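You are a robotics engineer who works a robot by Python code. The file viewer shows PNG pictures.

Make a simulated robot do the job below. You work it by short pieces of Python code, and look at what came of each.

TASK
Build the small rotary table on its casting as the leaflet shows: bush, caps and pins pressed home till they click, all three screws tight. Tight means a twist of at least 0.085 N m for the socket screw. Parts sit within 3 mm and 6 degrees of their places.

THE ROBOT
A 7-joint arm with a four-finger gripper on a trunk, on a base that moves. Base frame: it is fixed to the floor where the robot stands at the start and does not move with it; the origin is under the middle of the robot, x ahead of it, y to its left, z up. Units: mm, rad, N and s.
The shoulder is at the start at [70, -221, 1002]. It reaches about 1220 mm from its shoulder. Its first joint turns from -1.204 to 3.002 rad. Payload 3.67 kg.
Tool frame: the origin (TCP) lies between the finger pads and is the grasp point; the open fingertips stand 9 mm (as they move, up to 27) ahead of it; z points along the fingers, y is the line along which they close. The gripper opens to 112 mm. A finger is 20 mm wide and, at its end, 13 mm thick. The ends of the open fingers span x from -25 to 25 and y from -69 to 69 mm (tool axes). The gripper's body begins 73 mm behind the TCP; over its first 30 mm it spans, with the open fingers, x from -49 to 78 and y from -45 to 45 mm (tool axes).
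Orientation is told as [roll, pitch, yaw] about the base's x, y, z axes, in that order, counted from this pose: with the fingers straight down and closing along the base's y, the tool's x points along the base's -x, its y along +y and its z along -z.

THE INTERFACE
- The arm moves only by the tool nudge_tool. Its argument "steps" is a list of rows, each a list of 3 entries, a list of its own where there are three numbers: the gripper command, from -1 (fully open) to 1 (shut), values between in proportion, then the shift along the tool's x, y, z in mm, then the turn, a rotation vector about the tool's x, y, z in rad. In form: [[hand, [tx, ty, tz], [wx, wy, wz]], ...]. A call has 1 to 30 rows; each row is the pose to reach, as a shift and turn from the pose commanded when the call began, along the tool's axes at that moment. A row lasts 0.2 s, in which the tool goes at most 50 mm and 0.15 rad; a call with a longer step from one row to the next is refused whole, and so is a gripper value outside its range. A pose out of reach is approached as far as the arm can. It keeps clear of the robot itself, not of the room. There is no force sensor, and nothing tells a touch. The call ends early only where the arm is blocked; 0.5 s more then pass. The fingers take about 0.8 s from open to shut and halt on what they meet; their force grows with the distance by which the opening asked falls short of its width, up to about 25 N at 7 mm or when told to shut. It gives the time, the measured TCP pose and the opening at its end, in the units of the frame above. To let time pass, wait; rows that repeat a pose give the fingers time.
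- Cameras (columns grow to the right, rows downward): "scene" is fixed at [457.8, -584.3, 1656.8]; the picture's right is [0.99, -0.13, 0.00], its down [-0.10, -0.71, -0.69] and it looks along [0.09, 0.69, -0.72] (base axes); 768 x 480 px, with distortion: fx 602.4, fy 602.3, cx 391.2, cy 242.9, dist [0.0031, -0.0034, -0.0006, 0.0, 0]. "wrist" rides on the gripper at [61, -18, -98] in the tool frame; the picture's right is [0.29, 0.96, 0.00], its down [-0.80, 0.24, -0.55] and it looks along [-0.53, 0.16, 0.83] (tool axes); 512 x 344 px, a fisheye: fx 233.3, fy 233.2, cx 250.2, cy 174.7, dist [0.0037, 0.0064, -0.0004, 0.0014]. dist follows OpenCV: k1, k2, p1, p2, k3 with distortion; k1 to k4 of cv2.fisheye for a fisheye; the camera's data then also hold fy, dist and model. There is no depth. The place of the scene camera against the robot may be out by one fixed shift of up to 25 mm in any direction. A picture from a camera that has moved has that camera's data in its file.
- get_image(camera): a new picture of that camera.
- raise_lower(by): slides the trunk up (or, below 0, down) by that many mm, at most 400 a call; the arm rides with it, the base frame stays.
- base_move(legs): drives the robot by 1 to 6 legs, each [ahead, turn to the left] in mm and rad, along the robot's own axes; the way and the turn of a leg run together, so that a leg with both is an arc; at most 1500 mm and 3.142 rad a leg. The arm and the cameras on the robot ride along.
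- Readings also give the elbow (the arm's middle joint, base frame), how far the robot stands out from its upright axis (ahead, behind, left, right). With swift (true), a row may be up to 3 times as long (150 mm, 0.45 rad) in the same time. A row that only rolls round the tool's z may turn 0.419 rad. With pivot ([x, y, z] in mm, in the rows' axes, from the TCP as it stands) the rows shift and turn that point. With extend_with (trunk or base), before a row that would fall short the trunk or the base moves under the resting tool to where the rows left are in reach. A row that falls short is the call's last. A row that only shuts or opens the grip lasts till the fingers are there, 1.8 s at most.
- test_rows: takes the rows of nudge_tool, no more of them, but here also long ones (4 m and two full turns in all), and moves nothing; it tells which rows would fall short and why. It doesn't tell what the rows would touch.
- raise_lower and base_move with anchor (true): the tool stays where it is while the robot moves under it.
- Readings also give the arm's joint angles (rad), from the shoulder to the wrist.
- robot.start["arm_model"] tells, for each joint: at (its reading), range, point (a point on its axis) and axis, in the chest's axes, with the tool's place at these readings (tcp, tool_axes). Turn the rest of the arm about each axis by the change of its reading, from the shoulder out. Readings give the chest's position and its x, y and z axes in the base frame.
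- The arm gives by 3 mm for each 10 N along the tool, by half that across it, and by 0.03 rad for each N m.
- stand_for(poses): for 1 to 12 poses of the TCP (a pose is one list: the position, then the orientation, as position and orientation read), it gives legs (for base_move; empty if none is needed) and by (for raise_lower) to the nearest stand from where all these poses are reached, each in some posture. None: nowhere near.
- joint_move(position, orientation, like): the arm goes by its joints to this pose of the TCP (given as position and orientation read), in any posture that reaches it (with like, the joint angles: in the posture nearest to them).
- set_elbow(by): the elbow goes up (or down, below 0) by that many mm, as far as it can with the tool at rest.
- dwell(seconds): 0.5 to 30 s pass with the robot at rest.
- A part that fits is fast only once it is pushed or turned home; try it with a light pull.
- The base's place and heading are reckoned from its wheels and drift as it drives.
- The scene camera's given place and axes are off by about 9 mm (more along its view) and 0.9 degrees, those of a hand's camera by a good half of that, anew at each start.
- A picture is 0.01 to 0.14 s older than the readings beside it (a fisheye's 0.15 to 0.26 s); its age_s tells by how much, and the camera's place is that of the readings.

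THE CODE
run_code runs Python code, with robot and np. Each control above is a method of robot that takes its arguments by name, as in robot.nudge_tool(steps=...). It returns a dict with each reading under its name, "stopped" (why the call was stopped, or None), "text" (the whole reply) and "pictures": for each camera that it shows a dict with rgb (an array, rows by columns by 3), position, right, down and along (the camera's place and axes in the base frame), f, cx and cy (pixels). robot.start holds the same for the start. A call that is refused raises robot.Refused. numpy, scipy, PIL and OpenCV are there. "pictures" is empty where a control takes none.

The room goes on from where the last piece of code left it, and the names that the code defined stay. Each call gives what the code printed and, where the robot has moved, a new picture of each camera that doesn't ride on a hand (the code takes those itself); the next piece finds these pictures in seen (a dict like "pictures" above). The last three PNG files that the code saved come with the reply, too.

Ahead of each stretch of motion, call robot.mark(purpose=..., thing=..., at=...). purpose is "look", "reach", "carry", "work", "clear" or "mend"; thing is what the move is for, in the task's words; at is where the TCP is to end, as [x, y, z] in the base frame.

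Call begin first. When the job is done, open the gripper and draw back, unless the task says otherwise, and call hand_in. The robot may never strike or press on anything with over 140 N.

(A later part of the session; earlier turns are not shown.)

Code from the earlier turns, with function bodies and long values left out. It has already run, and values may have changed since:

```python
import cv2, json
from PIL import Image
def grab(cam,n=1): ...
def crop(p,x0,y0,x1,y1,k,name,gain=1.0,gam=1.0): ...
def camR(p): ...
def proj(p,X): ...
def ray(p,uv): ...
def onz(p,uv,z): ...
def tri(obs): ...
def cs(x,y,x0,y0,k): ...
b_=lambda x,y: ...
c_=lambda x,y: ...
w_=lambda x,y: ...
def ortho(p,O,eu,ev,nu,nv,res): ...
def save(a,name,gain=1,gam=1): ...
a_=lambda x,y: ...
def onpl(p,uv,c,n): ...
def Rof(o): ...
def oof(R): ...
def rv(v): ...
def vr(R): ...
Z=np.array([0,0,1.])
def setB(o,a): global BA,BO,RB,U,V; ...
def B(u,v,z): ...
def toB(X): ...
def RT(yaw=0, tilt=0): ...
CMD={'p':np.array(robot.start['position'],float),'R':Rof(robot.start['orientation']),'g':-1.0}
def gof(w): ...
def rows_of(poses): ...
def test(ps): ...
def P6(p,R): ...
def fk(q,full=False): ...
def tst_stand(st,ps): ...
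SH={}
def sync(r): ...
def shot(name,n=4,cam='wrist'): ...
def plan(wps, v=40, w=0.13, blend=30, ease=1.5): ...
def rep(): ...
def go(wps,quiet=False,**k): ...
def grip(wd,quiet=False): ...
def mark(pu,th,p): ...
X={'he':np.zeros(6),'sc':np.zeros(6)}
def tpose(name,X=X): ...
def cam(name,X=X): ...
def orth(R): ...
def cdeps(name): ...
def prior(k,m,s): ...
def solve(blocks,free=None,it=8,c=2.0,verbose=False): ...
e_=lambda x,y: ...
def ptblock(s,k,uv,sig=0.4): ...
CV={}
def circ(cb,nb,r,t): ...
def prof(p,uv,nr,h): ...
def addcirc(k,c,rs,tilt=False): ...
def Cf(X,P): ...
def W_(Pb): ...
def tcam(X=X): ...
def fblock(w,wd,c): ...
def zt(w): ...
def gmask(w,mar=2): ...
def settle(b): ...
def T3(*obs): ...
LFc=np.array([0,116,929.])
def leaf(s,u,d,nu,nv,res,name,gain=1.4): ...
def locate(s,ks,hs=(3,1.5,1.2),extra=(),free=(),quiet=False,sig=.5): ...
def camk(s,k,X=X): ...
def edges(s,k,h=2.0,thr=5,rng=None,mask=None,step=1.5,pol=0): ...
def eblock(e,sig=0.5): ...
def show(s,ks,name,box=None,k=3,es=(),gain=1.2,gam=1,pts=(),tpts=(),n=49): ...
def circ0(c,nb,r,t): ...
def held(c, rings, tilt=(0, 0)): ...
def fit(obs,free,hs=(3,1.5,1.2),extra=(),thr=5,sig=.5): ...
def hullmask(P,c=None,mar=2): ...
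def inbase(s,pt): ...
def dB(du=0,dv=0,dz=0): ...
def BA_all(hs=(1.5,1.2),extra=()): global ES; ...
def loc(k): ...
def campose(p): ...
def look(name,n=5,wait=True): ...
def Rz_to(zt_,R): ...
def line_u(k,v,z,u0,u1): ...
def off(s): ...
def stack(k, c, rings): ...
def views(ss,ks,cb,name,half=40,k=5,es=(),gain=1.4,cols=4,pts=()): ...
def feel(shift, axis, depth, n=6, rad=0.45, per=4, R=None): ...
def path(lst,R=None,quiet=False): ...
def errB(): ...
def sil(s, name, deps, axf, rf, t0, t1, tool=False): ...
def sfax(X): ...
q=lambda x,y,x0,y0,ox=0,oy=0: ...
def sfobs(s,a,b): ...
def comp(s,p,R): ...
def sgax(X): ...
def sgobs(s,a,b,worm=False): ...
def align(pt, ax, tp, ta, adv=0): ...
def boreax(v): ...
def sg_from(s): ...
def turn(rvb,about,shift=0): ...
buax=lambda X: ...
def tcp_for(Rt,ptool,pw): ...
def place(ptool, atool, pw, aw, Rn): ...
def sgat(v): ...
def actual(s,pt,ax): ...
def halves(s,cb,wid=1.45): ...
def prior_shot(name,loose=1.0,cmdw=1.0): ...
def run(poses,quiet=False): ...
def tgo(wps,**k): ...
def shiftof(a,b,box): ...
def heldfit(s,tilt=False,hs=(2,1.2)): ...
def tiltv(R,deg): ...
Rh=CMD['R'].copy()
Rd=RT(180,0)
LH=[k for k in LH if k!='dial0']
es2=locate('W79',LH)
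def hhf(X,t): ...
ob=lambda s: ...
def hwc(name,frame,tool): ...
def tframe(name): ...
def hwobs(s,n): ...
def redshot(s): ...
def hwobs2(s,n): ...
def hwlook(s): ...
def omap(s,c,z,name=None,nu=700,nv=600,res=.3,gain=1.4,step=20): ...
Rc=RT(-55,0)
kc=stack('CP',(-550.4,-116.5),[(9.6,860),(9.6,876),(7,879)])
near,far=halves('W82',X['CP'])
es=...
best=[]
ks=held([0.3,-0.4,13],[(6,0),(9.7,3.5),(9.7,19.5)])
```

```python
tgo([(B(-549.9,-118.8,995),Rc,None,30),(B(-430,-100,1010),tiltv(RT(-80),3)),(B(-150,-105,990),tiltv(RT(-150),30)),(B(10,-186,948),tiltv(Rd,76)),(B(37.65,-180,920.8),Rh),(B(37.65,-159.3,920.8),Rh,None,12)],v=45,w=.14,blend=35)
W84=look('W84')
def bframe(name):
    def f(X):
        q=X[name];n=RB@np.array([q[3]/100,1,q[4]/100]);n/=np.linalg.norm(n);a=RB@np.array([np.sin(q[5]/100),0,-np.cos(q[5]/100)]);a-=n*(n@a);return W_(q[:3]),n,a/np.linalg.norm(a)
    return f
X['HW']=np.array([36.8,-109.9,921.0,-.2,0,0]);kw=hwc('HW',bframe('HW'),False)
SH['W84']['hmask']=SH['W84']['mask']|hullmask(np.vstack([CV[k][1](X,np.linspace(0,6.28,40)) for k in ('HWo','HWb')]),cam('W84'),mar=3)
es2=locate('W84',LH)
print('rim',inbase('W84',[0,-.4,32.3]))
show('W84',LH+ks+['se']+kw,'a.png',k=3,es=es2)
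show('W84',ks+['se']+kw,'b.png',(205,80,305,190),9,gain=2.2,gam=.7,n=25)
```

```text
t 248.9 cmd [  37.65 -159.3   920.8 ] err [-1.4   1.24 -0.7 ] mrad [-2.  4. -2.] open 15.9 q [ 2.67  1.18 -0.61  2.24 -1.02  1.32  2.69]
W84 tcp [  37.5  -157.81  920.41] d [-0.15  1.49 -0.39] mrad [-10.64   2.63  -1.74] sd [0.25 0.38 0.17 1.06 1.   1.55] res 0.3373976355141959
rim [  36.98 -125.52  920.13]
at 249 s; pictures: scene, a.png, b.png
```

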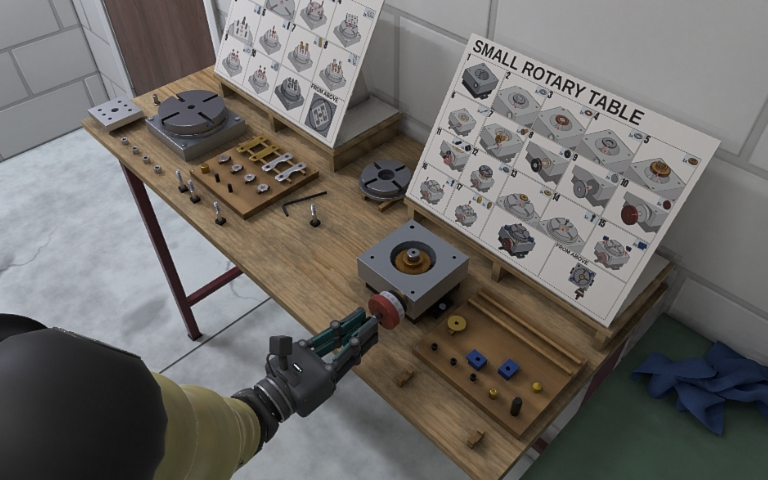

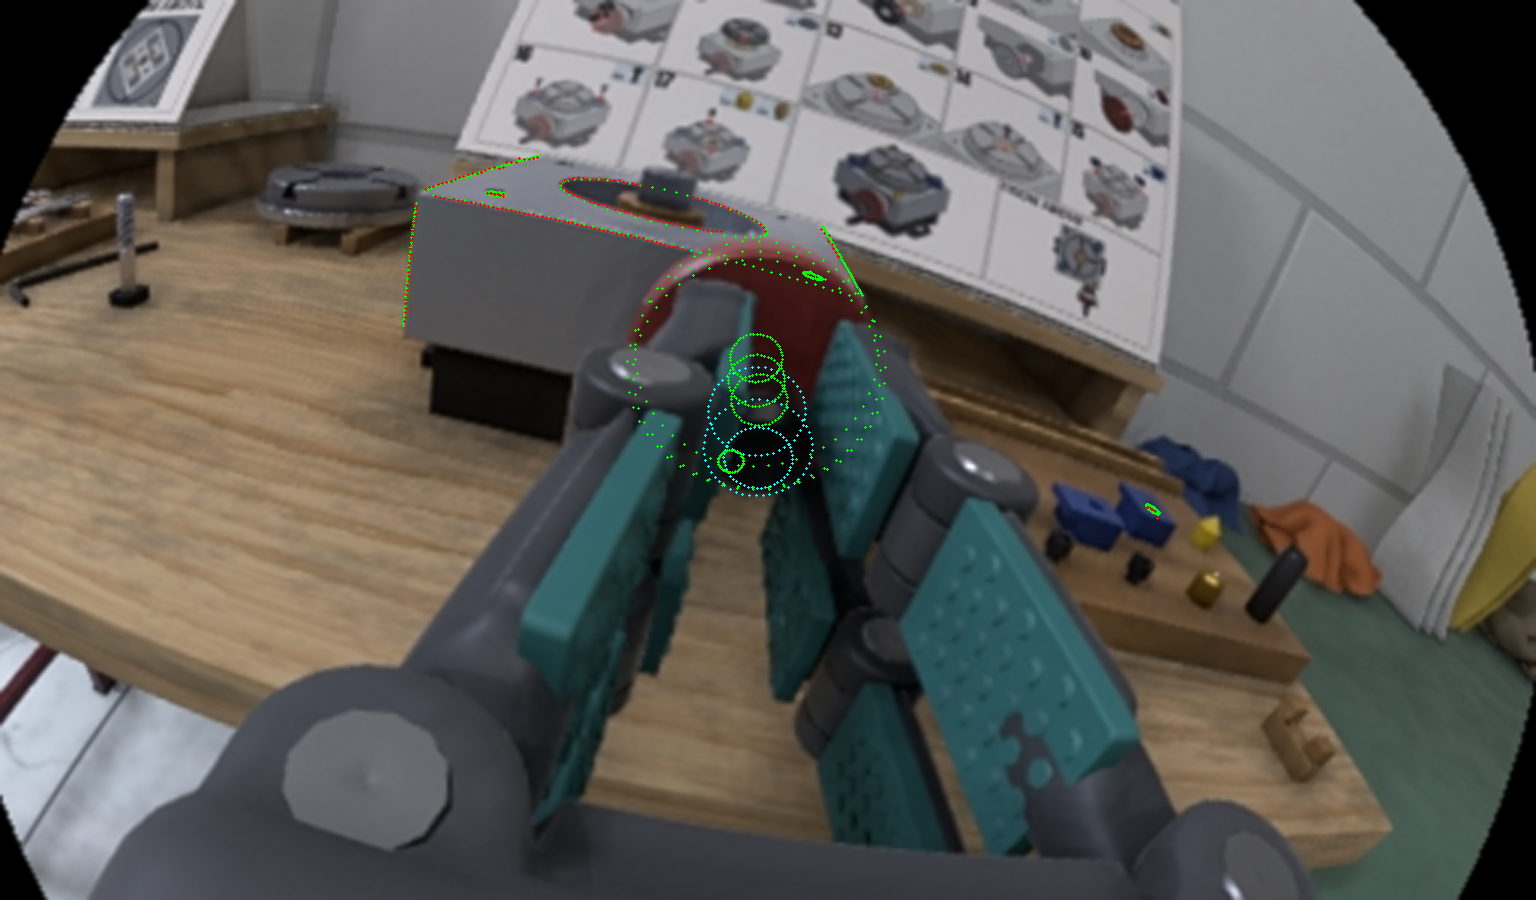

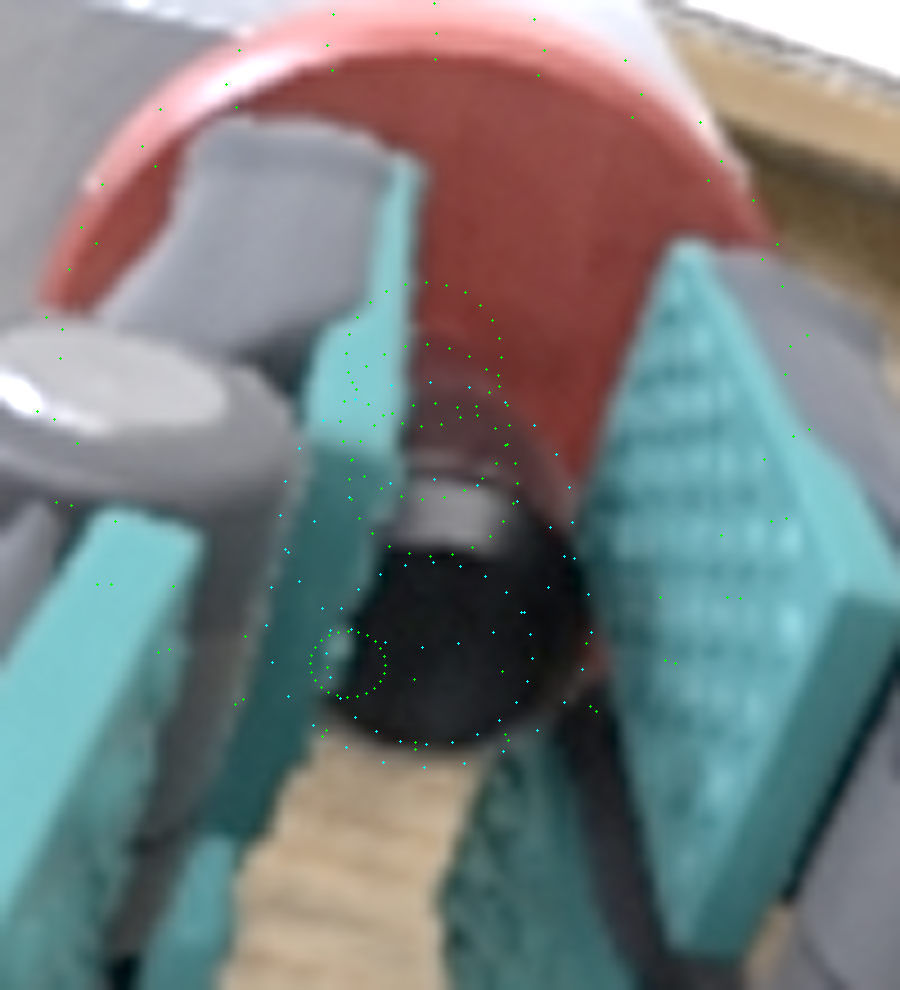

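```python
mark('work','black cap',B(37.5,-142,921))
path([(-.05,1,.8),(-.05,3,.6),(-.05,5.5,.5),(-.05,8.5,.5)])
def hlook(s,pt):
    look(s);SH[s]['hmask']=SH[s]['mask']|hullmask(np.vstack([CV[k][1](X,np.linspace(0,6.28,40)) for k in ('HWo','HWb')]),cam(s),mar=3)
    es=locate(s,LH);print('pt',inbase(s,pt));return es
hlook('W85',[0,-.4,32.3])
show('W85',ks+['se','HWt','HWh'],'b.png',(205,80,305,190),9,gain=2.2,gam=.7,n=25)
```

```text
t 251.2 cmd [  37.6 -150.8  921.3] err [-0.64  2.58 -1.6 ] mrad [-2.  5.  1.] open 15.9 q [ 2.67  1.19 -0.58  2.23 -1.01  1.3   2.69]
W85 tcp [  36.38 -148.95  921.39] d [-1.22  1.85  0.09] mrad [-10.4    2.86  -0.66] sd [0.24 0.38 0.16 1.09 1.01 1.57] res 0.34671624574163695
pt [  35.83 -116.65  921.12]
at 252 s; pictures: scene, b.png
```

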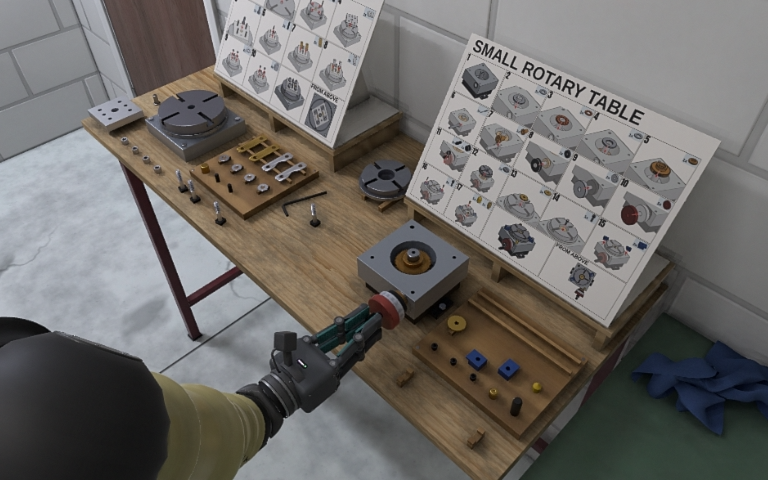

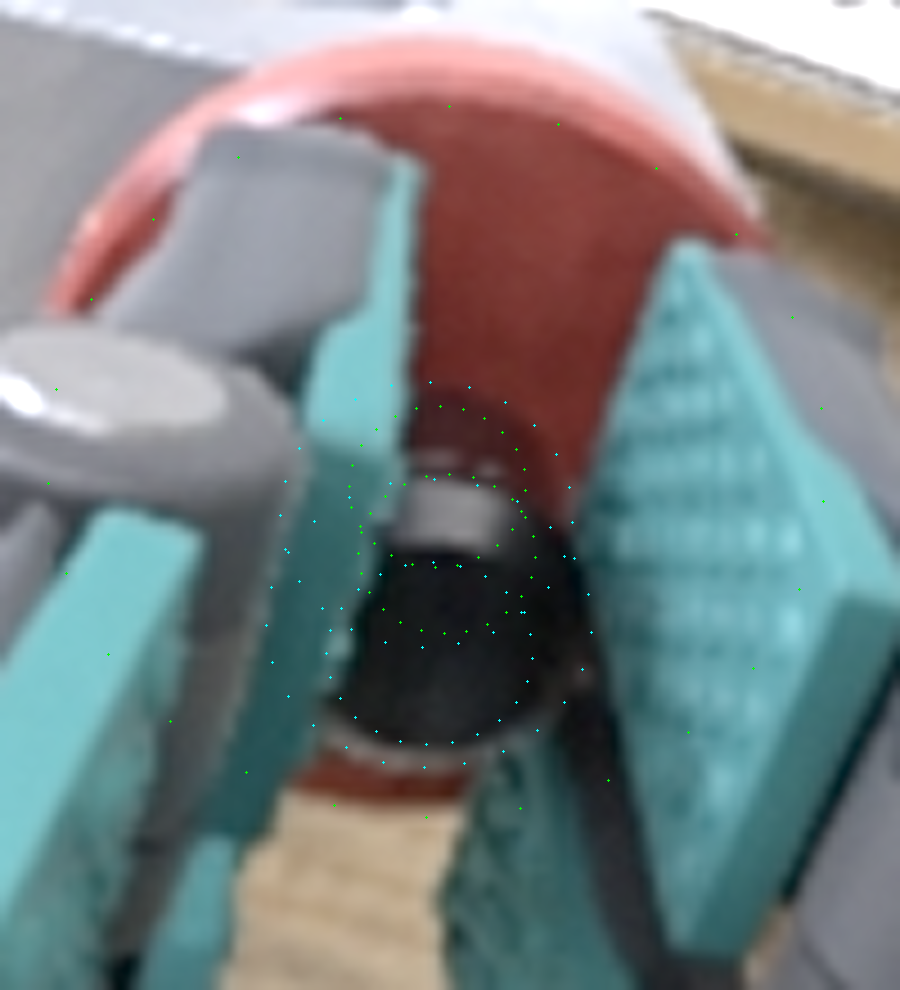

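```python
p_cap0=CMD['p'].copy()
path([(.2,3,0),(.3,6,0),(.3,8.5,0),(.3,11,0),(.3,13,0),(.3,15,0)])
hlook('W86',[0,-.4,32.3])
show('W86',ks+['se','HWt','HWh'],'b.png',(205,80,305,190),9,gain=2.2,gam=.7,n=25)
S86=shot('S86',6,'scene');crop(S86,350,270,430,340,12,'a.png',1.8,.8)
```

```text
t 253.3 cmd [  37.9 -135.8  921.3] err [-0.82 -6.42 -0.5 ] mrad [-1.  5. -2.] open 15.9 q [ 2.66  1.2  -0.56  2.22 -1.    1.28  2.68]
W86 tcp [  36.88 -142.38  921.78] d [-1.02 -6.58  0.48] mrad [-11.81   4.14  -3.33] sd [0.21 0.32 0.15 0.99 0.94 1.55] res 0.3490111506112663
pt [  36.42 -110.08  921.46]
at 254 s; pictures: scene, b.png, a.png
```

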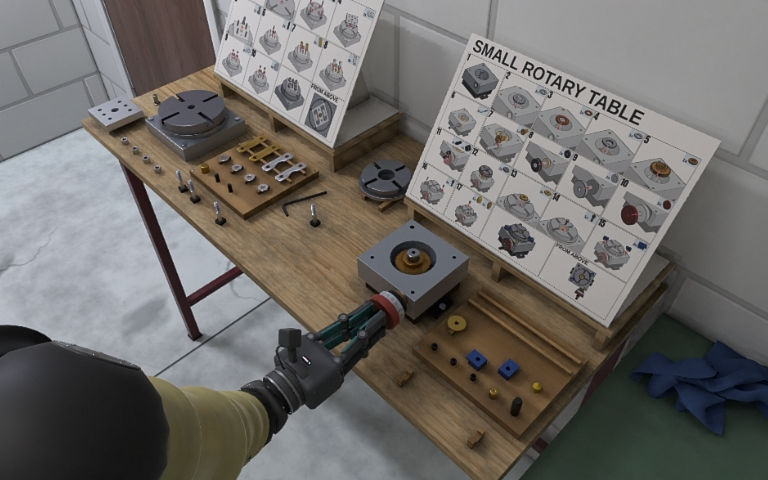

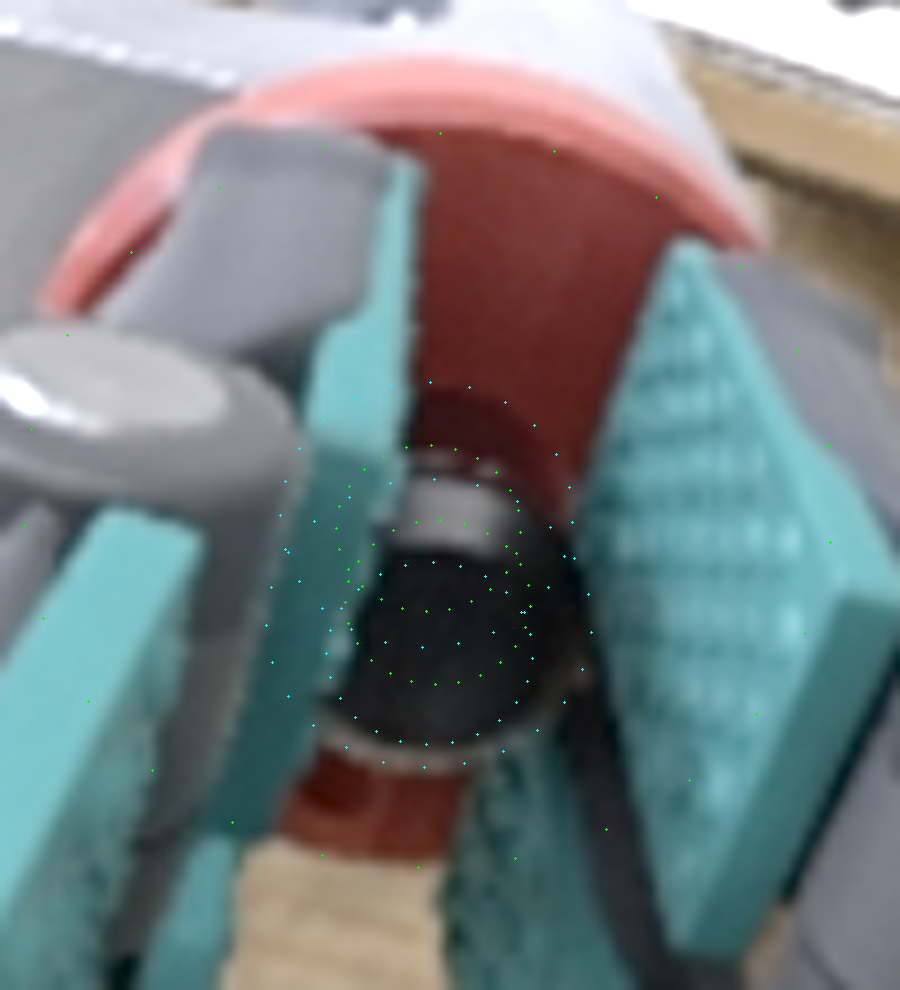

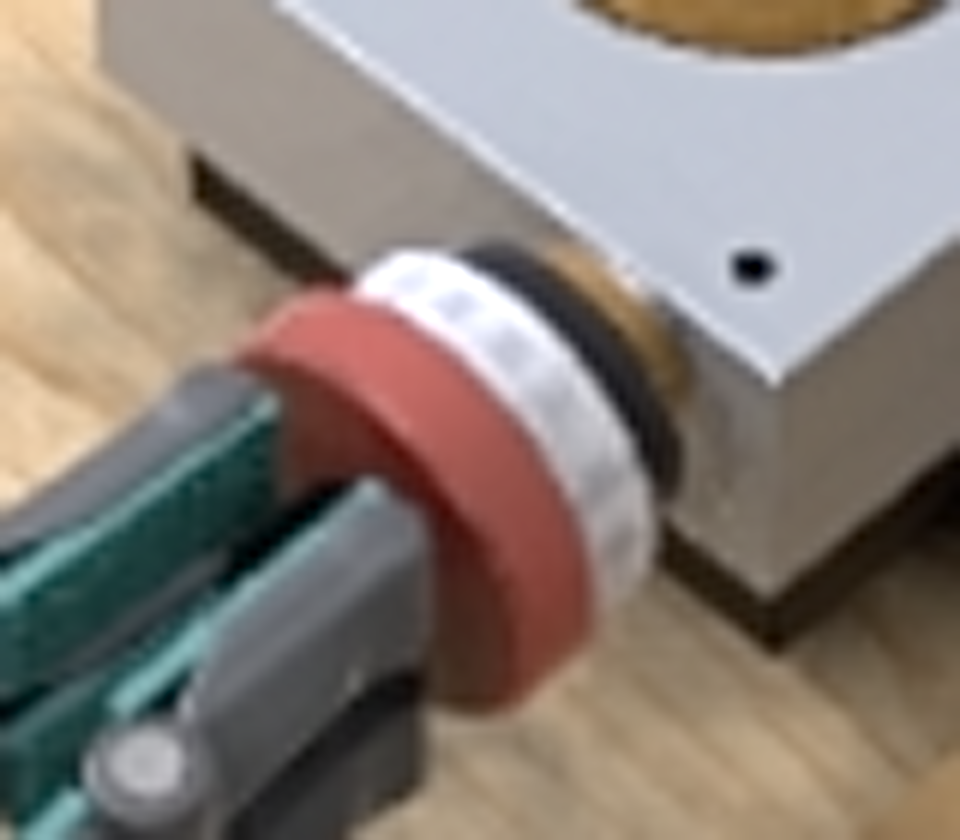

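```python
path([(0,-4,0),(0,-8,0),(0,-11,0)])
hlook('W87',[0,-.4,32.3])
show('W87',ks+['se','HWt','HWh'],'b.png',(205,80,305,190),9,gain=2.2,gam=.7,n=25)
```

```text
t 254.8 cmd [  37.9 -146.8  921.3] err [0.46 0.54 1.2 ] mrad [-3.  6.  2.] open 15.9 q [ 2.67  1.19 -0.58  2.23 -1.01  1.29  2.69]
W87 tcp [  37.84 -146.57  922.01] d [-0.06  0.23  0.71] mrad [-12.97   4.47   1.73] sd [0.22 0.31 0.15 0.97 0.94 1.54] res 0.3411901657348182
pt [  37.21 -114.28  921.66]
at 255 s; pictures: scene, b.png
```

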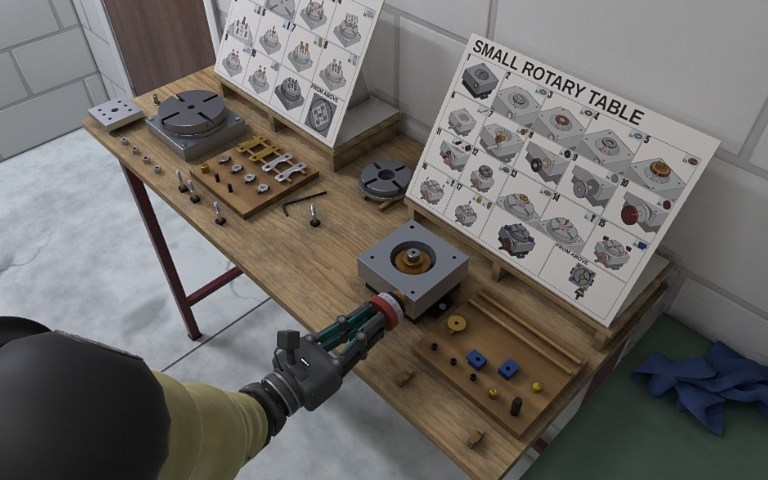

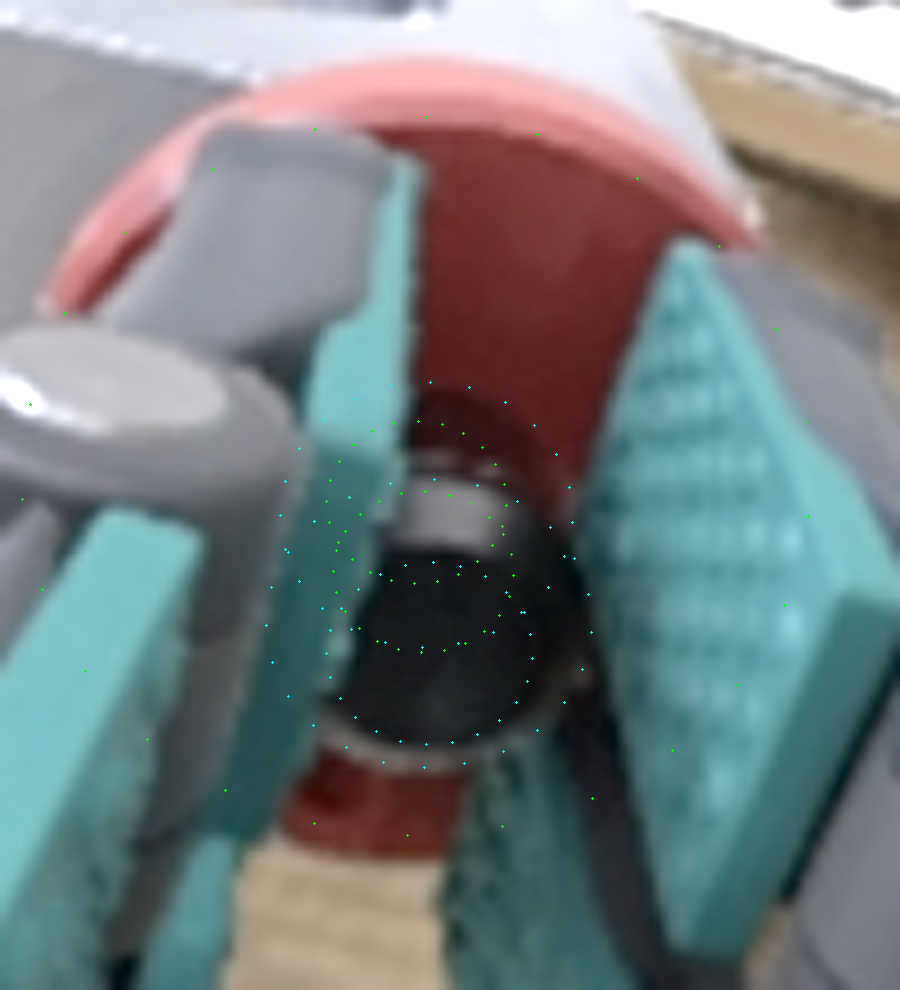

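```python
S87=shot('S87',8,'scene')
def cr(s,box,k,gain=1.8,gam=.8):
    x0,y0,x1,y1=box;a=cv2.resize(SH[s]['rgb'][y0:y1,x0:x1].astype(np.float32),None,fx=k,fy=k,interpolation=cv2.INTER_CUBIC);return (255*np.clip(a*gain/255,0,1)**gam).astype(np.uint8)
box=(368,238,440,330)
Image.fromarray(np.hstack([cr('S86',box,10,1.5),cr('S87',box,10,1.5)])).save('a.png')
box=(170,45,300,105)
Image.fromarray(np.vstack([cr('W86',box,9,1.5),cr('W87',box,9,1.5)])).save('b.png')
```

```text
at 255 s; pictures: a.png, b.png
```

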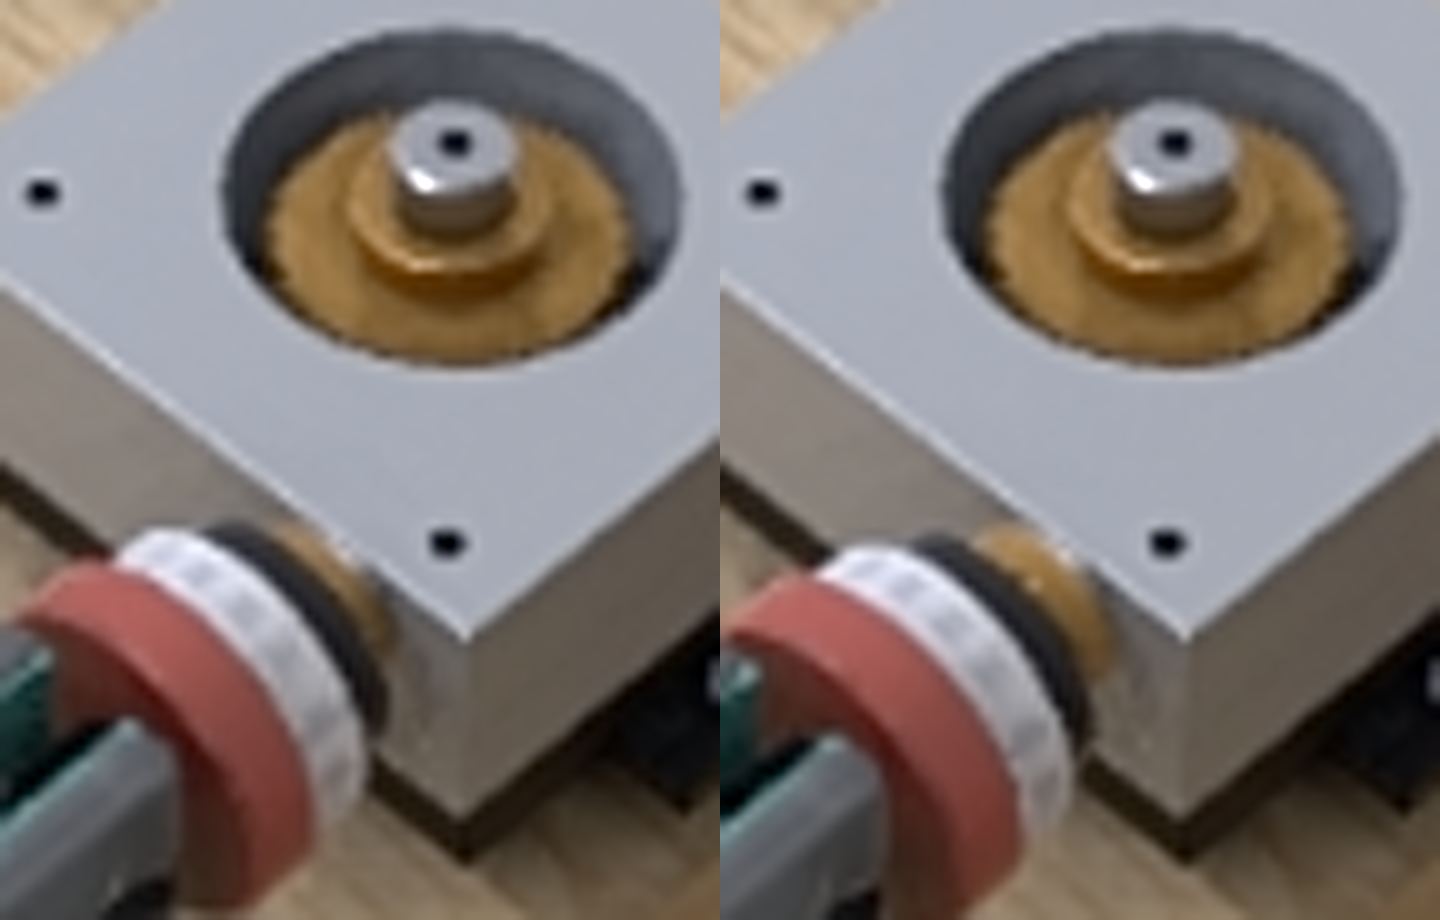

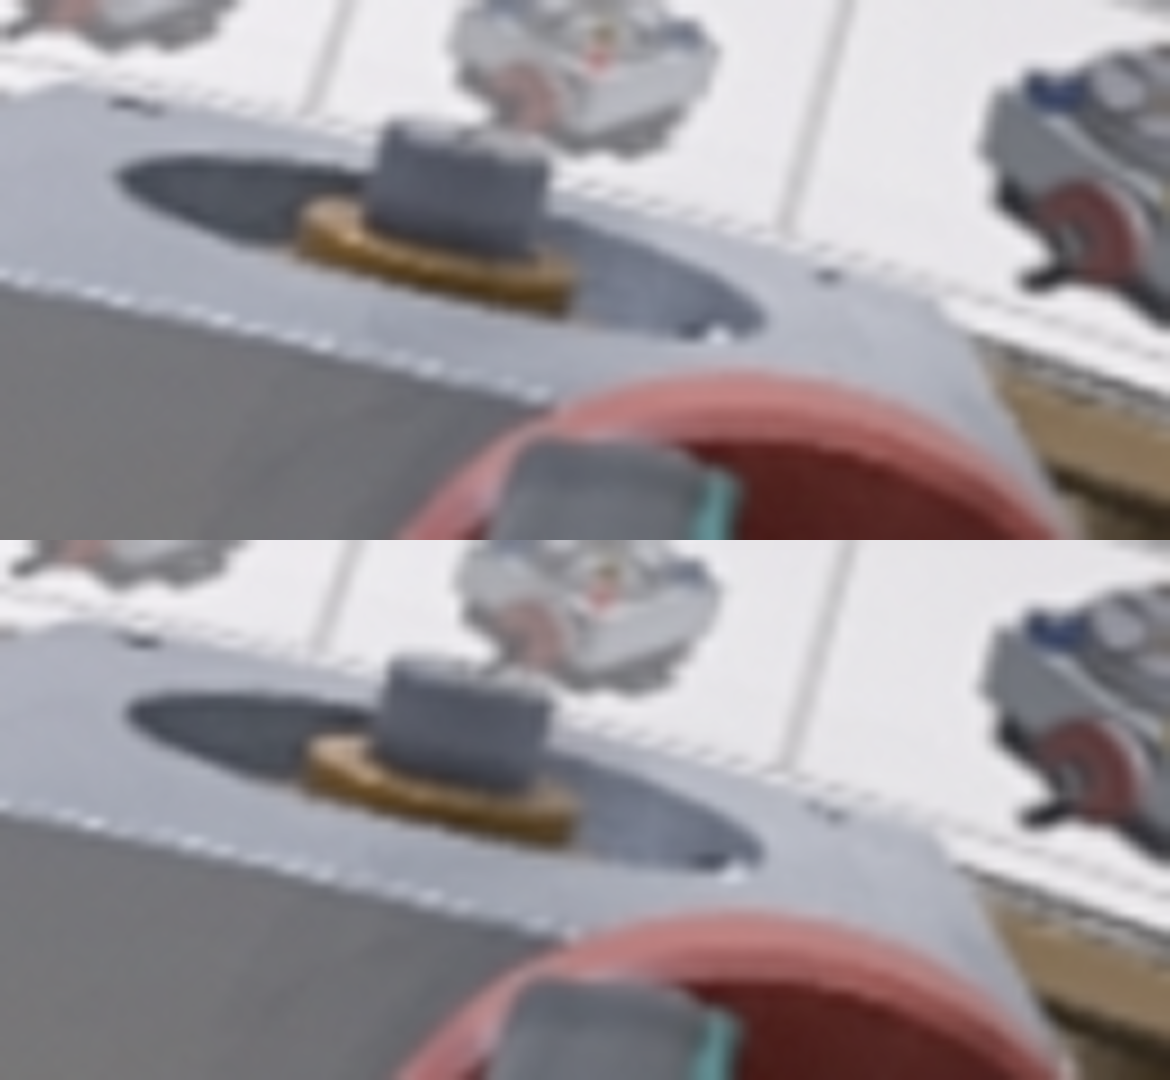

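```python
path([(-.1,3,-.2),(-.1,6,-.2),(-.1,9,-.2),(-.1,12.5,-.2)])
hlook('W88',[0,-.4,32.3])
path([(0,-4,0),(0,-7.5,0)],quiet=True)
mark('clear','black cap',B(37.8,-165,930))
grip(34,True)
go([(B(37.8,-166,926),Rh,34,12)],ease=1)
es=hlook('W89',[0,0,0])
show('W89',['HWt','HWh','HWp','HWo'],'b.png',(195,65,315,185),8,gain=2.2,gam=.7,n=25)
S89=shot('S89',8,'scene');box=(360,270,432,340)
Image.fromarray(np.hstack([cr('S82',box,10,1.5),cr('S89',box,10,1.5)])).save('a.png')
```

```text
t 256.4 cmd [  37.8 -134.3  921.1] err [-1.09 -7.25  0.8 ] mrad [-1.  8.  1.] open 15.9 q [ 2.66  1.2  -0.56  2.22 -1.    1.28  2.68]
W88 tcp [  36.86 -142.11  921.52] d [-0.94 -7.81  0.42] mrad [-10.99   5.56  -3.06] sd [0.22 0.32 0.14 0.98 0.93 1.56] res 0.3801670284790524
pt [  36.38 -109.81  921.23]
t 259.5 cmd [  37.8 -166.   926. ] err [-0.7   1.56  0.3 ] mrad [-4.  8.  1.] open 34.6 q [ 2.68  1.16 -0.63  2.26 -1.02  1.34  2.71]
W89 tcp [  37.05 -165.19  927.33] d [-0.75  0.81  1.33] mrad [-10.16   6.78  -2.65] sd [0.24 0.34 0.19 1.1  1.02 1.51] res 0.3347834856510993
pt [  37.05 -165.19  927.33]
at 260 s; pictures: scene, b.png, a.png
```

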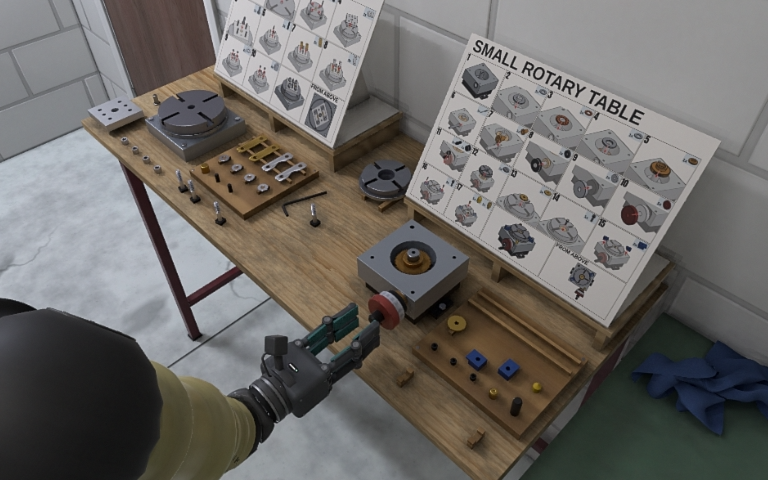

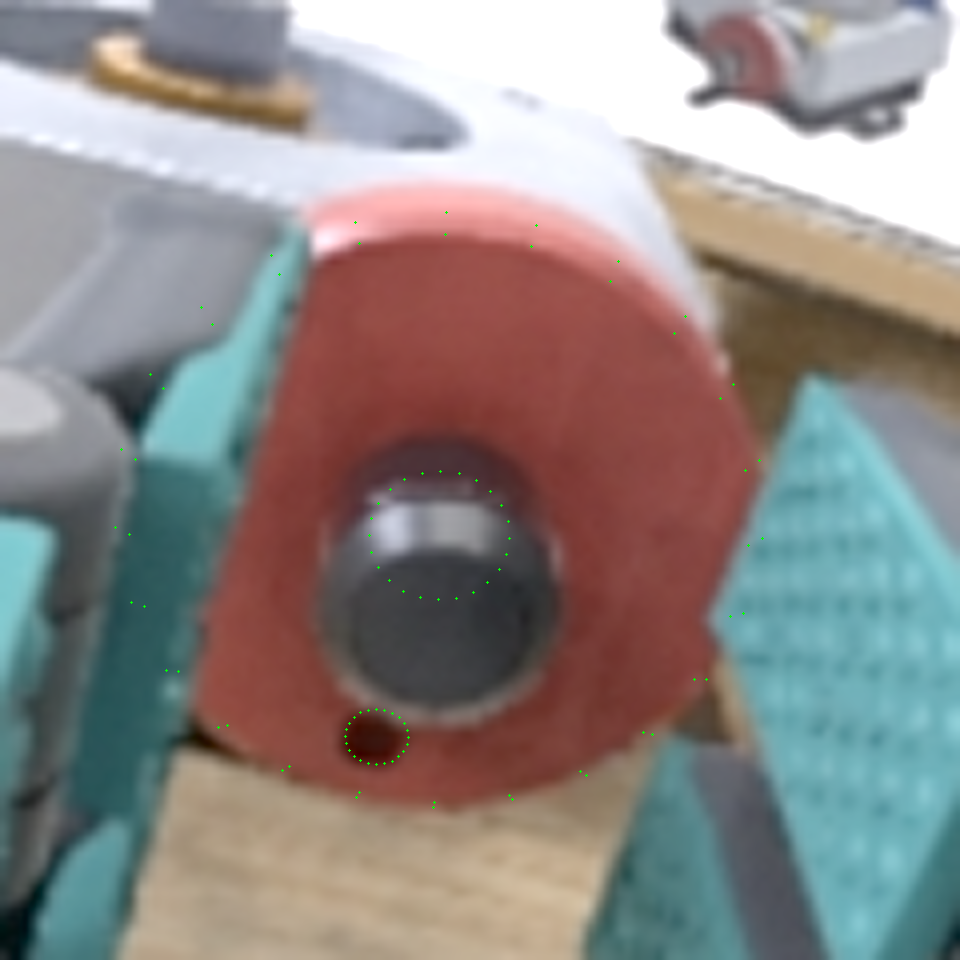

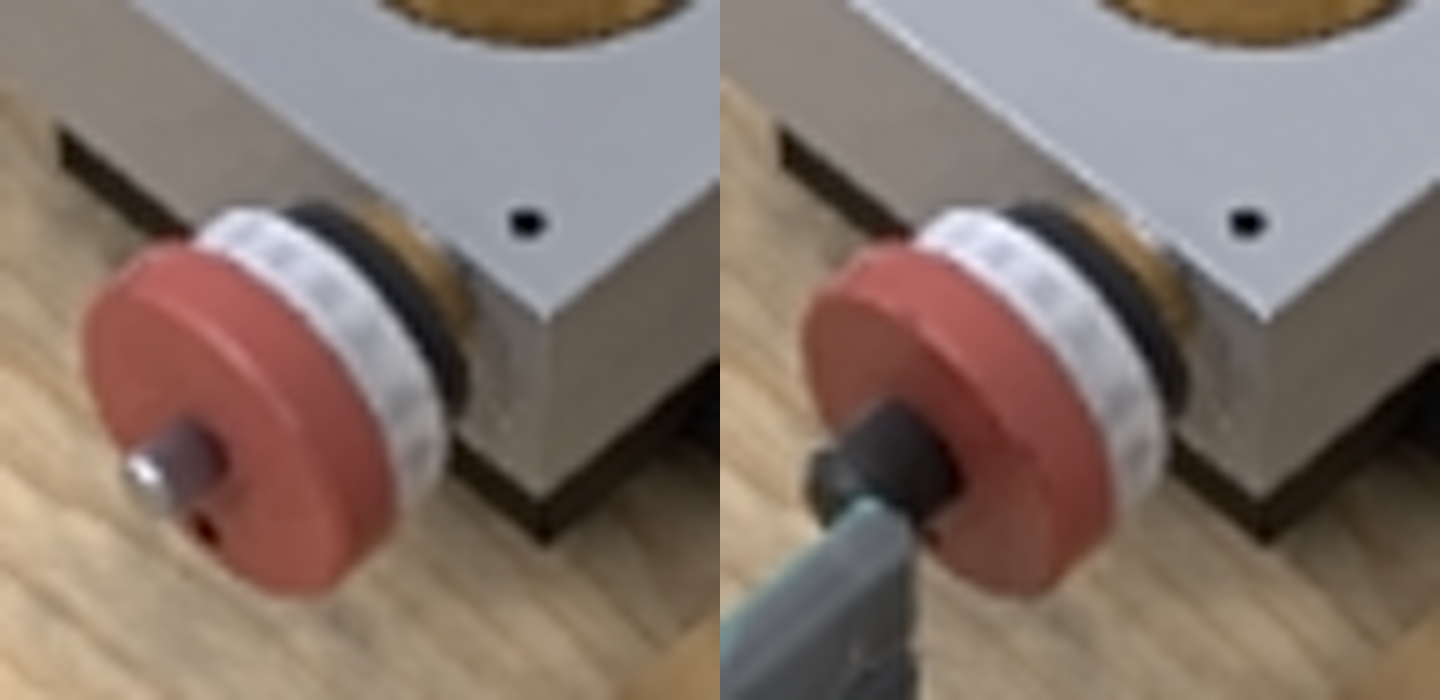

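```python
def seers(cb,n=8,minz=None):
    ss=[]
    for s in SH:
        if SH[s]['cam']=='wrist' and 'T'+s in X and s!='W61':
            c=cam(s);uv=proj(c,W_(cb))[0];d=np.linalg.norm(c['position']-W_(cb))
            if 10<uv[0]<500 and 10<uv[1]<290 and np.hypot(*(uv-[250,174]))<245 and not SH[s].get('mask',gmask(100))[int(uv[1]),int(uv[0])]: ss.append((round(d),s))
    return sorted(ss)[:n]
print(X['nail'],X['nail_r0'])
cb=np.array([268,-74,895.]);print(seers(cb,40))
kp=stack('PN',(268,-74),[(5,875),(5,908)])
views(['W89','W84','W76','W52','W2','W4','W5','W3'],kp,cb,'a.png',half=32,k=6,cols=4)
```

```text
[ 97.38 -89.81 875.48] [2.58]
[(95, 'W33'), (96, 'W32'), (116, 'W31'), (161, 'W11'), (162, 'W12'), (274, 'W50'), (279, 'W51'), (283, 'W53'), (286, 'W54'), (287, 'W55'), (287, 'W56'), (290, 'W69'), (293, 'W75'), (296, 'W35'), (301, 'W81'), (304, 'W44'), (304, 'W70'), (308, 'W74'), (309, 'W76'), (309, 'W86'), (309, 'W88'), (310, 'W80'), (310, 'W87'), (312, 'W68'), (312, 'W85'), (315, 'W73'), (315, 'W79'), (316, 'W34'), (316, 'W60'), (316, 'W84'), (317, 'W67'), (323, 'W89'), (330, 'W23'), (333, 'W19'), (337, 'W28'), (338, 'W26'), (338, 'W27'), (339, 'W25'), (349, 'W16'), (350, 'W15')]
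at 260 s; pictures: a.png
```

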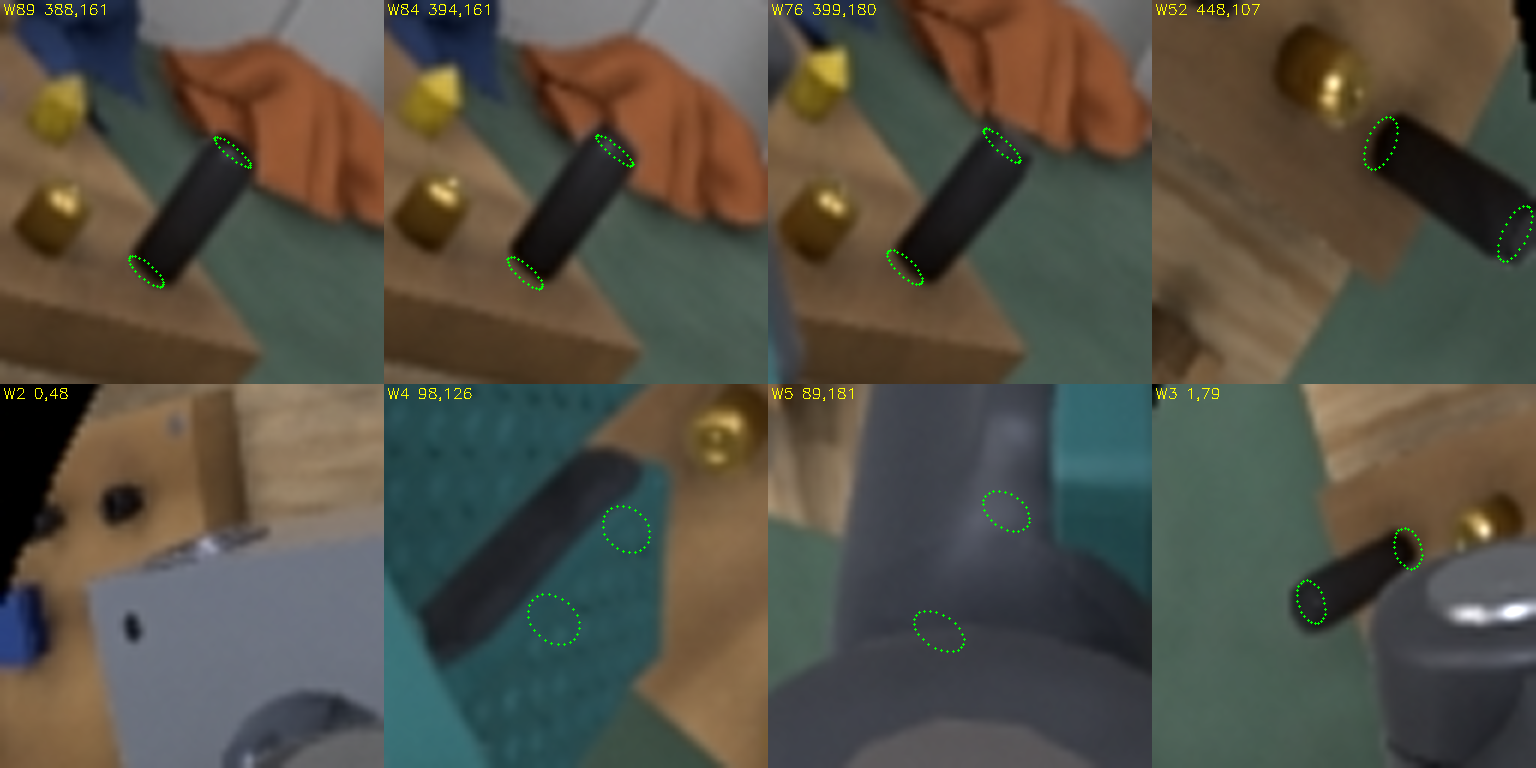

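```python
X['PNr']=np.array([5.6])
def silobs(ss,name,deps,axf,rf,t0,t1):
    return [(s,k) for s in ss for k in sil(s,name,deps,axf,rf,t0,t1)]
SS=['W33','W32','W31','W11','W12','W52','W76','W89']
for s in SS: SH[s].pop('hmask',None)
ob=silobs(SS,'pn',['PN','PNr'],lambda X:(W_([X['PN'][0],X['PN'][1],875]),Z),lambda X:X['PNr'][0],4,30)
es=fit(ob,['PN','PNr'],hs=(4,2.5,1.5),thr=3)
X['PN_0']=np.array([X['PNr'][0],876.5]);X['PN_1']=np.array([X['PNr'][0],909])
views(SS,kp,[268,-74,893],'a.png',half=55,k=3,cols=4,es=es,gain=1.8)
```

```text
fit res 0.311 {'PN': ([269.98, -73.5], [0.05, 0.07]), 'PNr': ([6.52], [0.02])}
at 260 s; pictures: a.png
```

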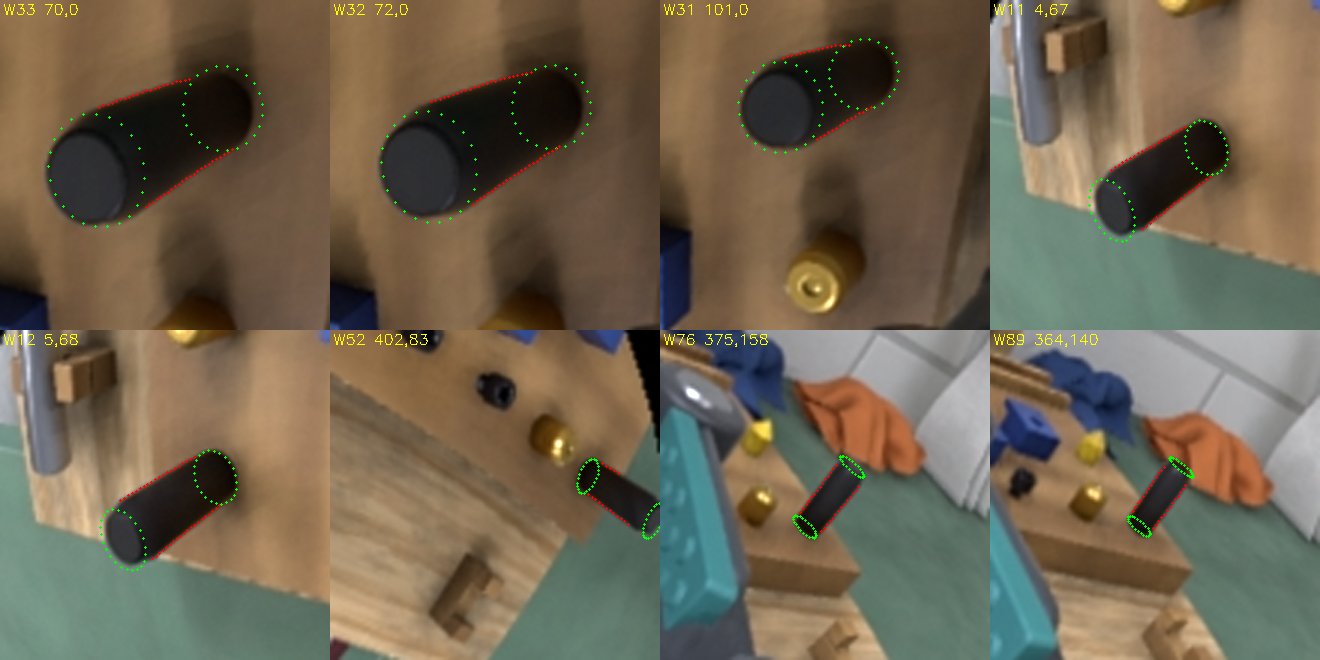

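```python
kp=stack('PN',X['PN'],[(6.4,876.5),(4.9,910.5),(6.4,909)])
ob=silobs(SS,'pn',['PN','PNr'],lambda X:(W_([X['PN'][0],X['PN'][1],875]),Z),lambda X:X['PNr'][0],4,30)
for s in SS:
    near,far=halves(s,X['PN'],1.2);ob+=[(s,'PN_0',near),(s,'PN_2',far)]
    if s in SS[:5]: ob+=[(s,'PN_1',near)]
tie=lambda a,b:([a,b],lambda X:np.array([(X[a][0]-X[b][0])/.02]),False)
es=fit(ob,['PN','PNr','PN_0','PN_1','PN_2'],hs=(2.5,1.5,1.2),thr=2,extra=[tie('PN_0','PNr'),tie('PN_2','PNr')])
views(SS[:4]+SS[5:]+['W84'],kp,[270,-74,893],'a.png',half=48,k=4,cols=4,es=es,gain=2.2)
# handwheel and cap in W89
redshot('W89');X['TW89r']=X['TW89'].copy();SH['W89']['hmask']=SH['W89']['mask'];SH['W89r']['hmask']=SH['W89']['mask']
X['CAP']=np.array([9.6,16.,6.5,19.5])
def capf(j):
    def fn(X,t):
        c,n,a=bframe('HW')(X);q=X['CAP'];r,d=[(q[0],0),(q[0],q[1]),(q[2],q[3])][j];return circ0(c-n*d,n,r,t)
    return (['HW','CAP'],fn,True)
for j in range(3): CV[f'cap{j}']=capf(j)
es=fit([('W89','HWp'),('W89','HWt',(0.3,2.2)),('W89','HWo',(3.6,5.8)),('W89','HWt',(3.9,5.5))][:1]+[('W89','HWt'),('W89','cap2')],['HW','CAP'],hs=(2,1.2),thr=2.5,extra=[prior('HW',[36.8,-109.9,921.0,-.2,0,0],[1,.1,1,.3,.3,10]),prior('CAP',[9.6,16,6.5,19.5],[.1,1,1,3])])
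show('W89',['HWt','HWp','cap0','cap1','cap2'],'b.png',(195,65,315,185),8,gain=2.2,gam=.7,n=25,es=es)
print('hole',toB(CV['HWp'][1](X,np.linspace(0,2*np.pi,20,endpoint=False)).mean(0)))
```

```text
fit res 0.271 {'PN': ([269.49, -72.74], [0.02, 0.03]), 'PNr': ([6.56], [0.02]), 'PN_0': ([6.54, 877.04], [0.03, 0.1]), 'PN_2': ([6.54, 908.3], [0.03, 0.06]), 'PN_1': ([5.52, 910.07], [0.11, 0.2])}
fit res 0.105 {'HW': ([36.81, -109.99, 920.88, -0.07, -0.46, -2.16], [0.12, 0.1, 0.08, 0.29, 0.28, 1.13]), 'CAP': ([9.6, 16.0, 7.23, 18.32], [0.1, 1.0, 0.08, 0.27])}
hole [  36.35 -110.09  899.95]
at 260 s; pictures: a.png, b.png
```

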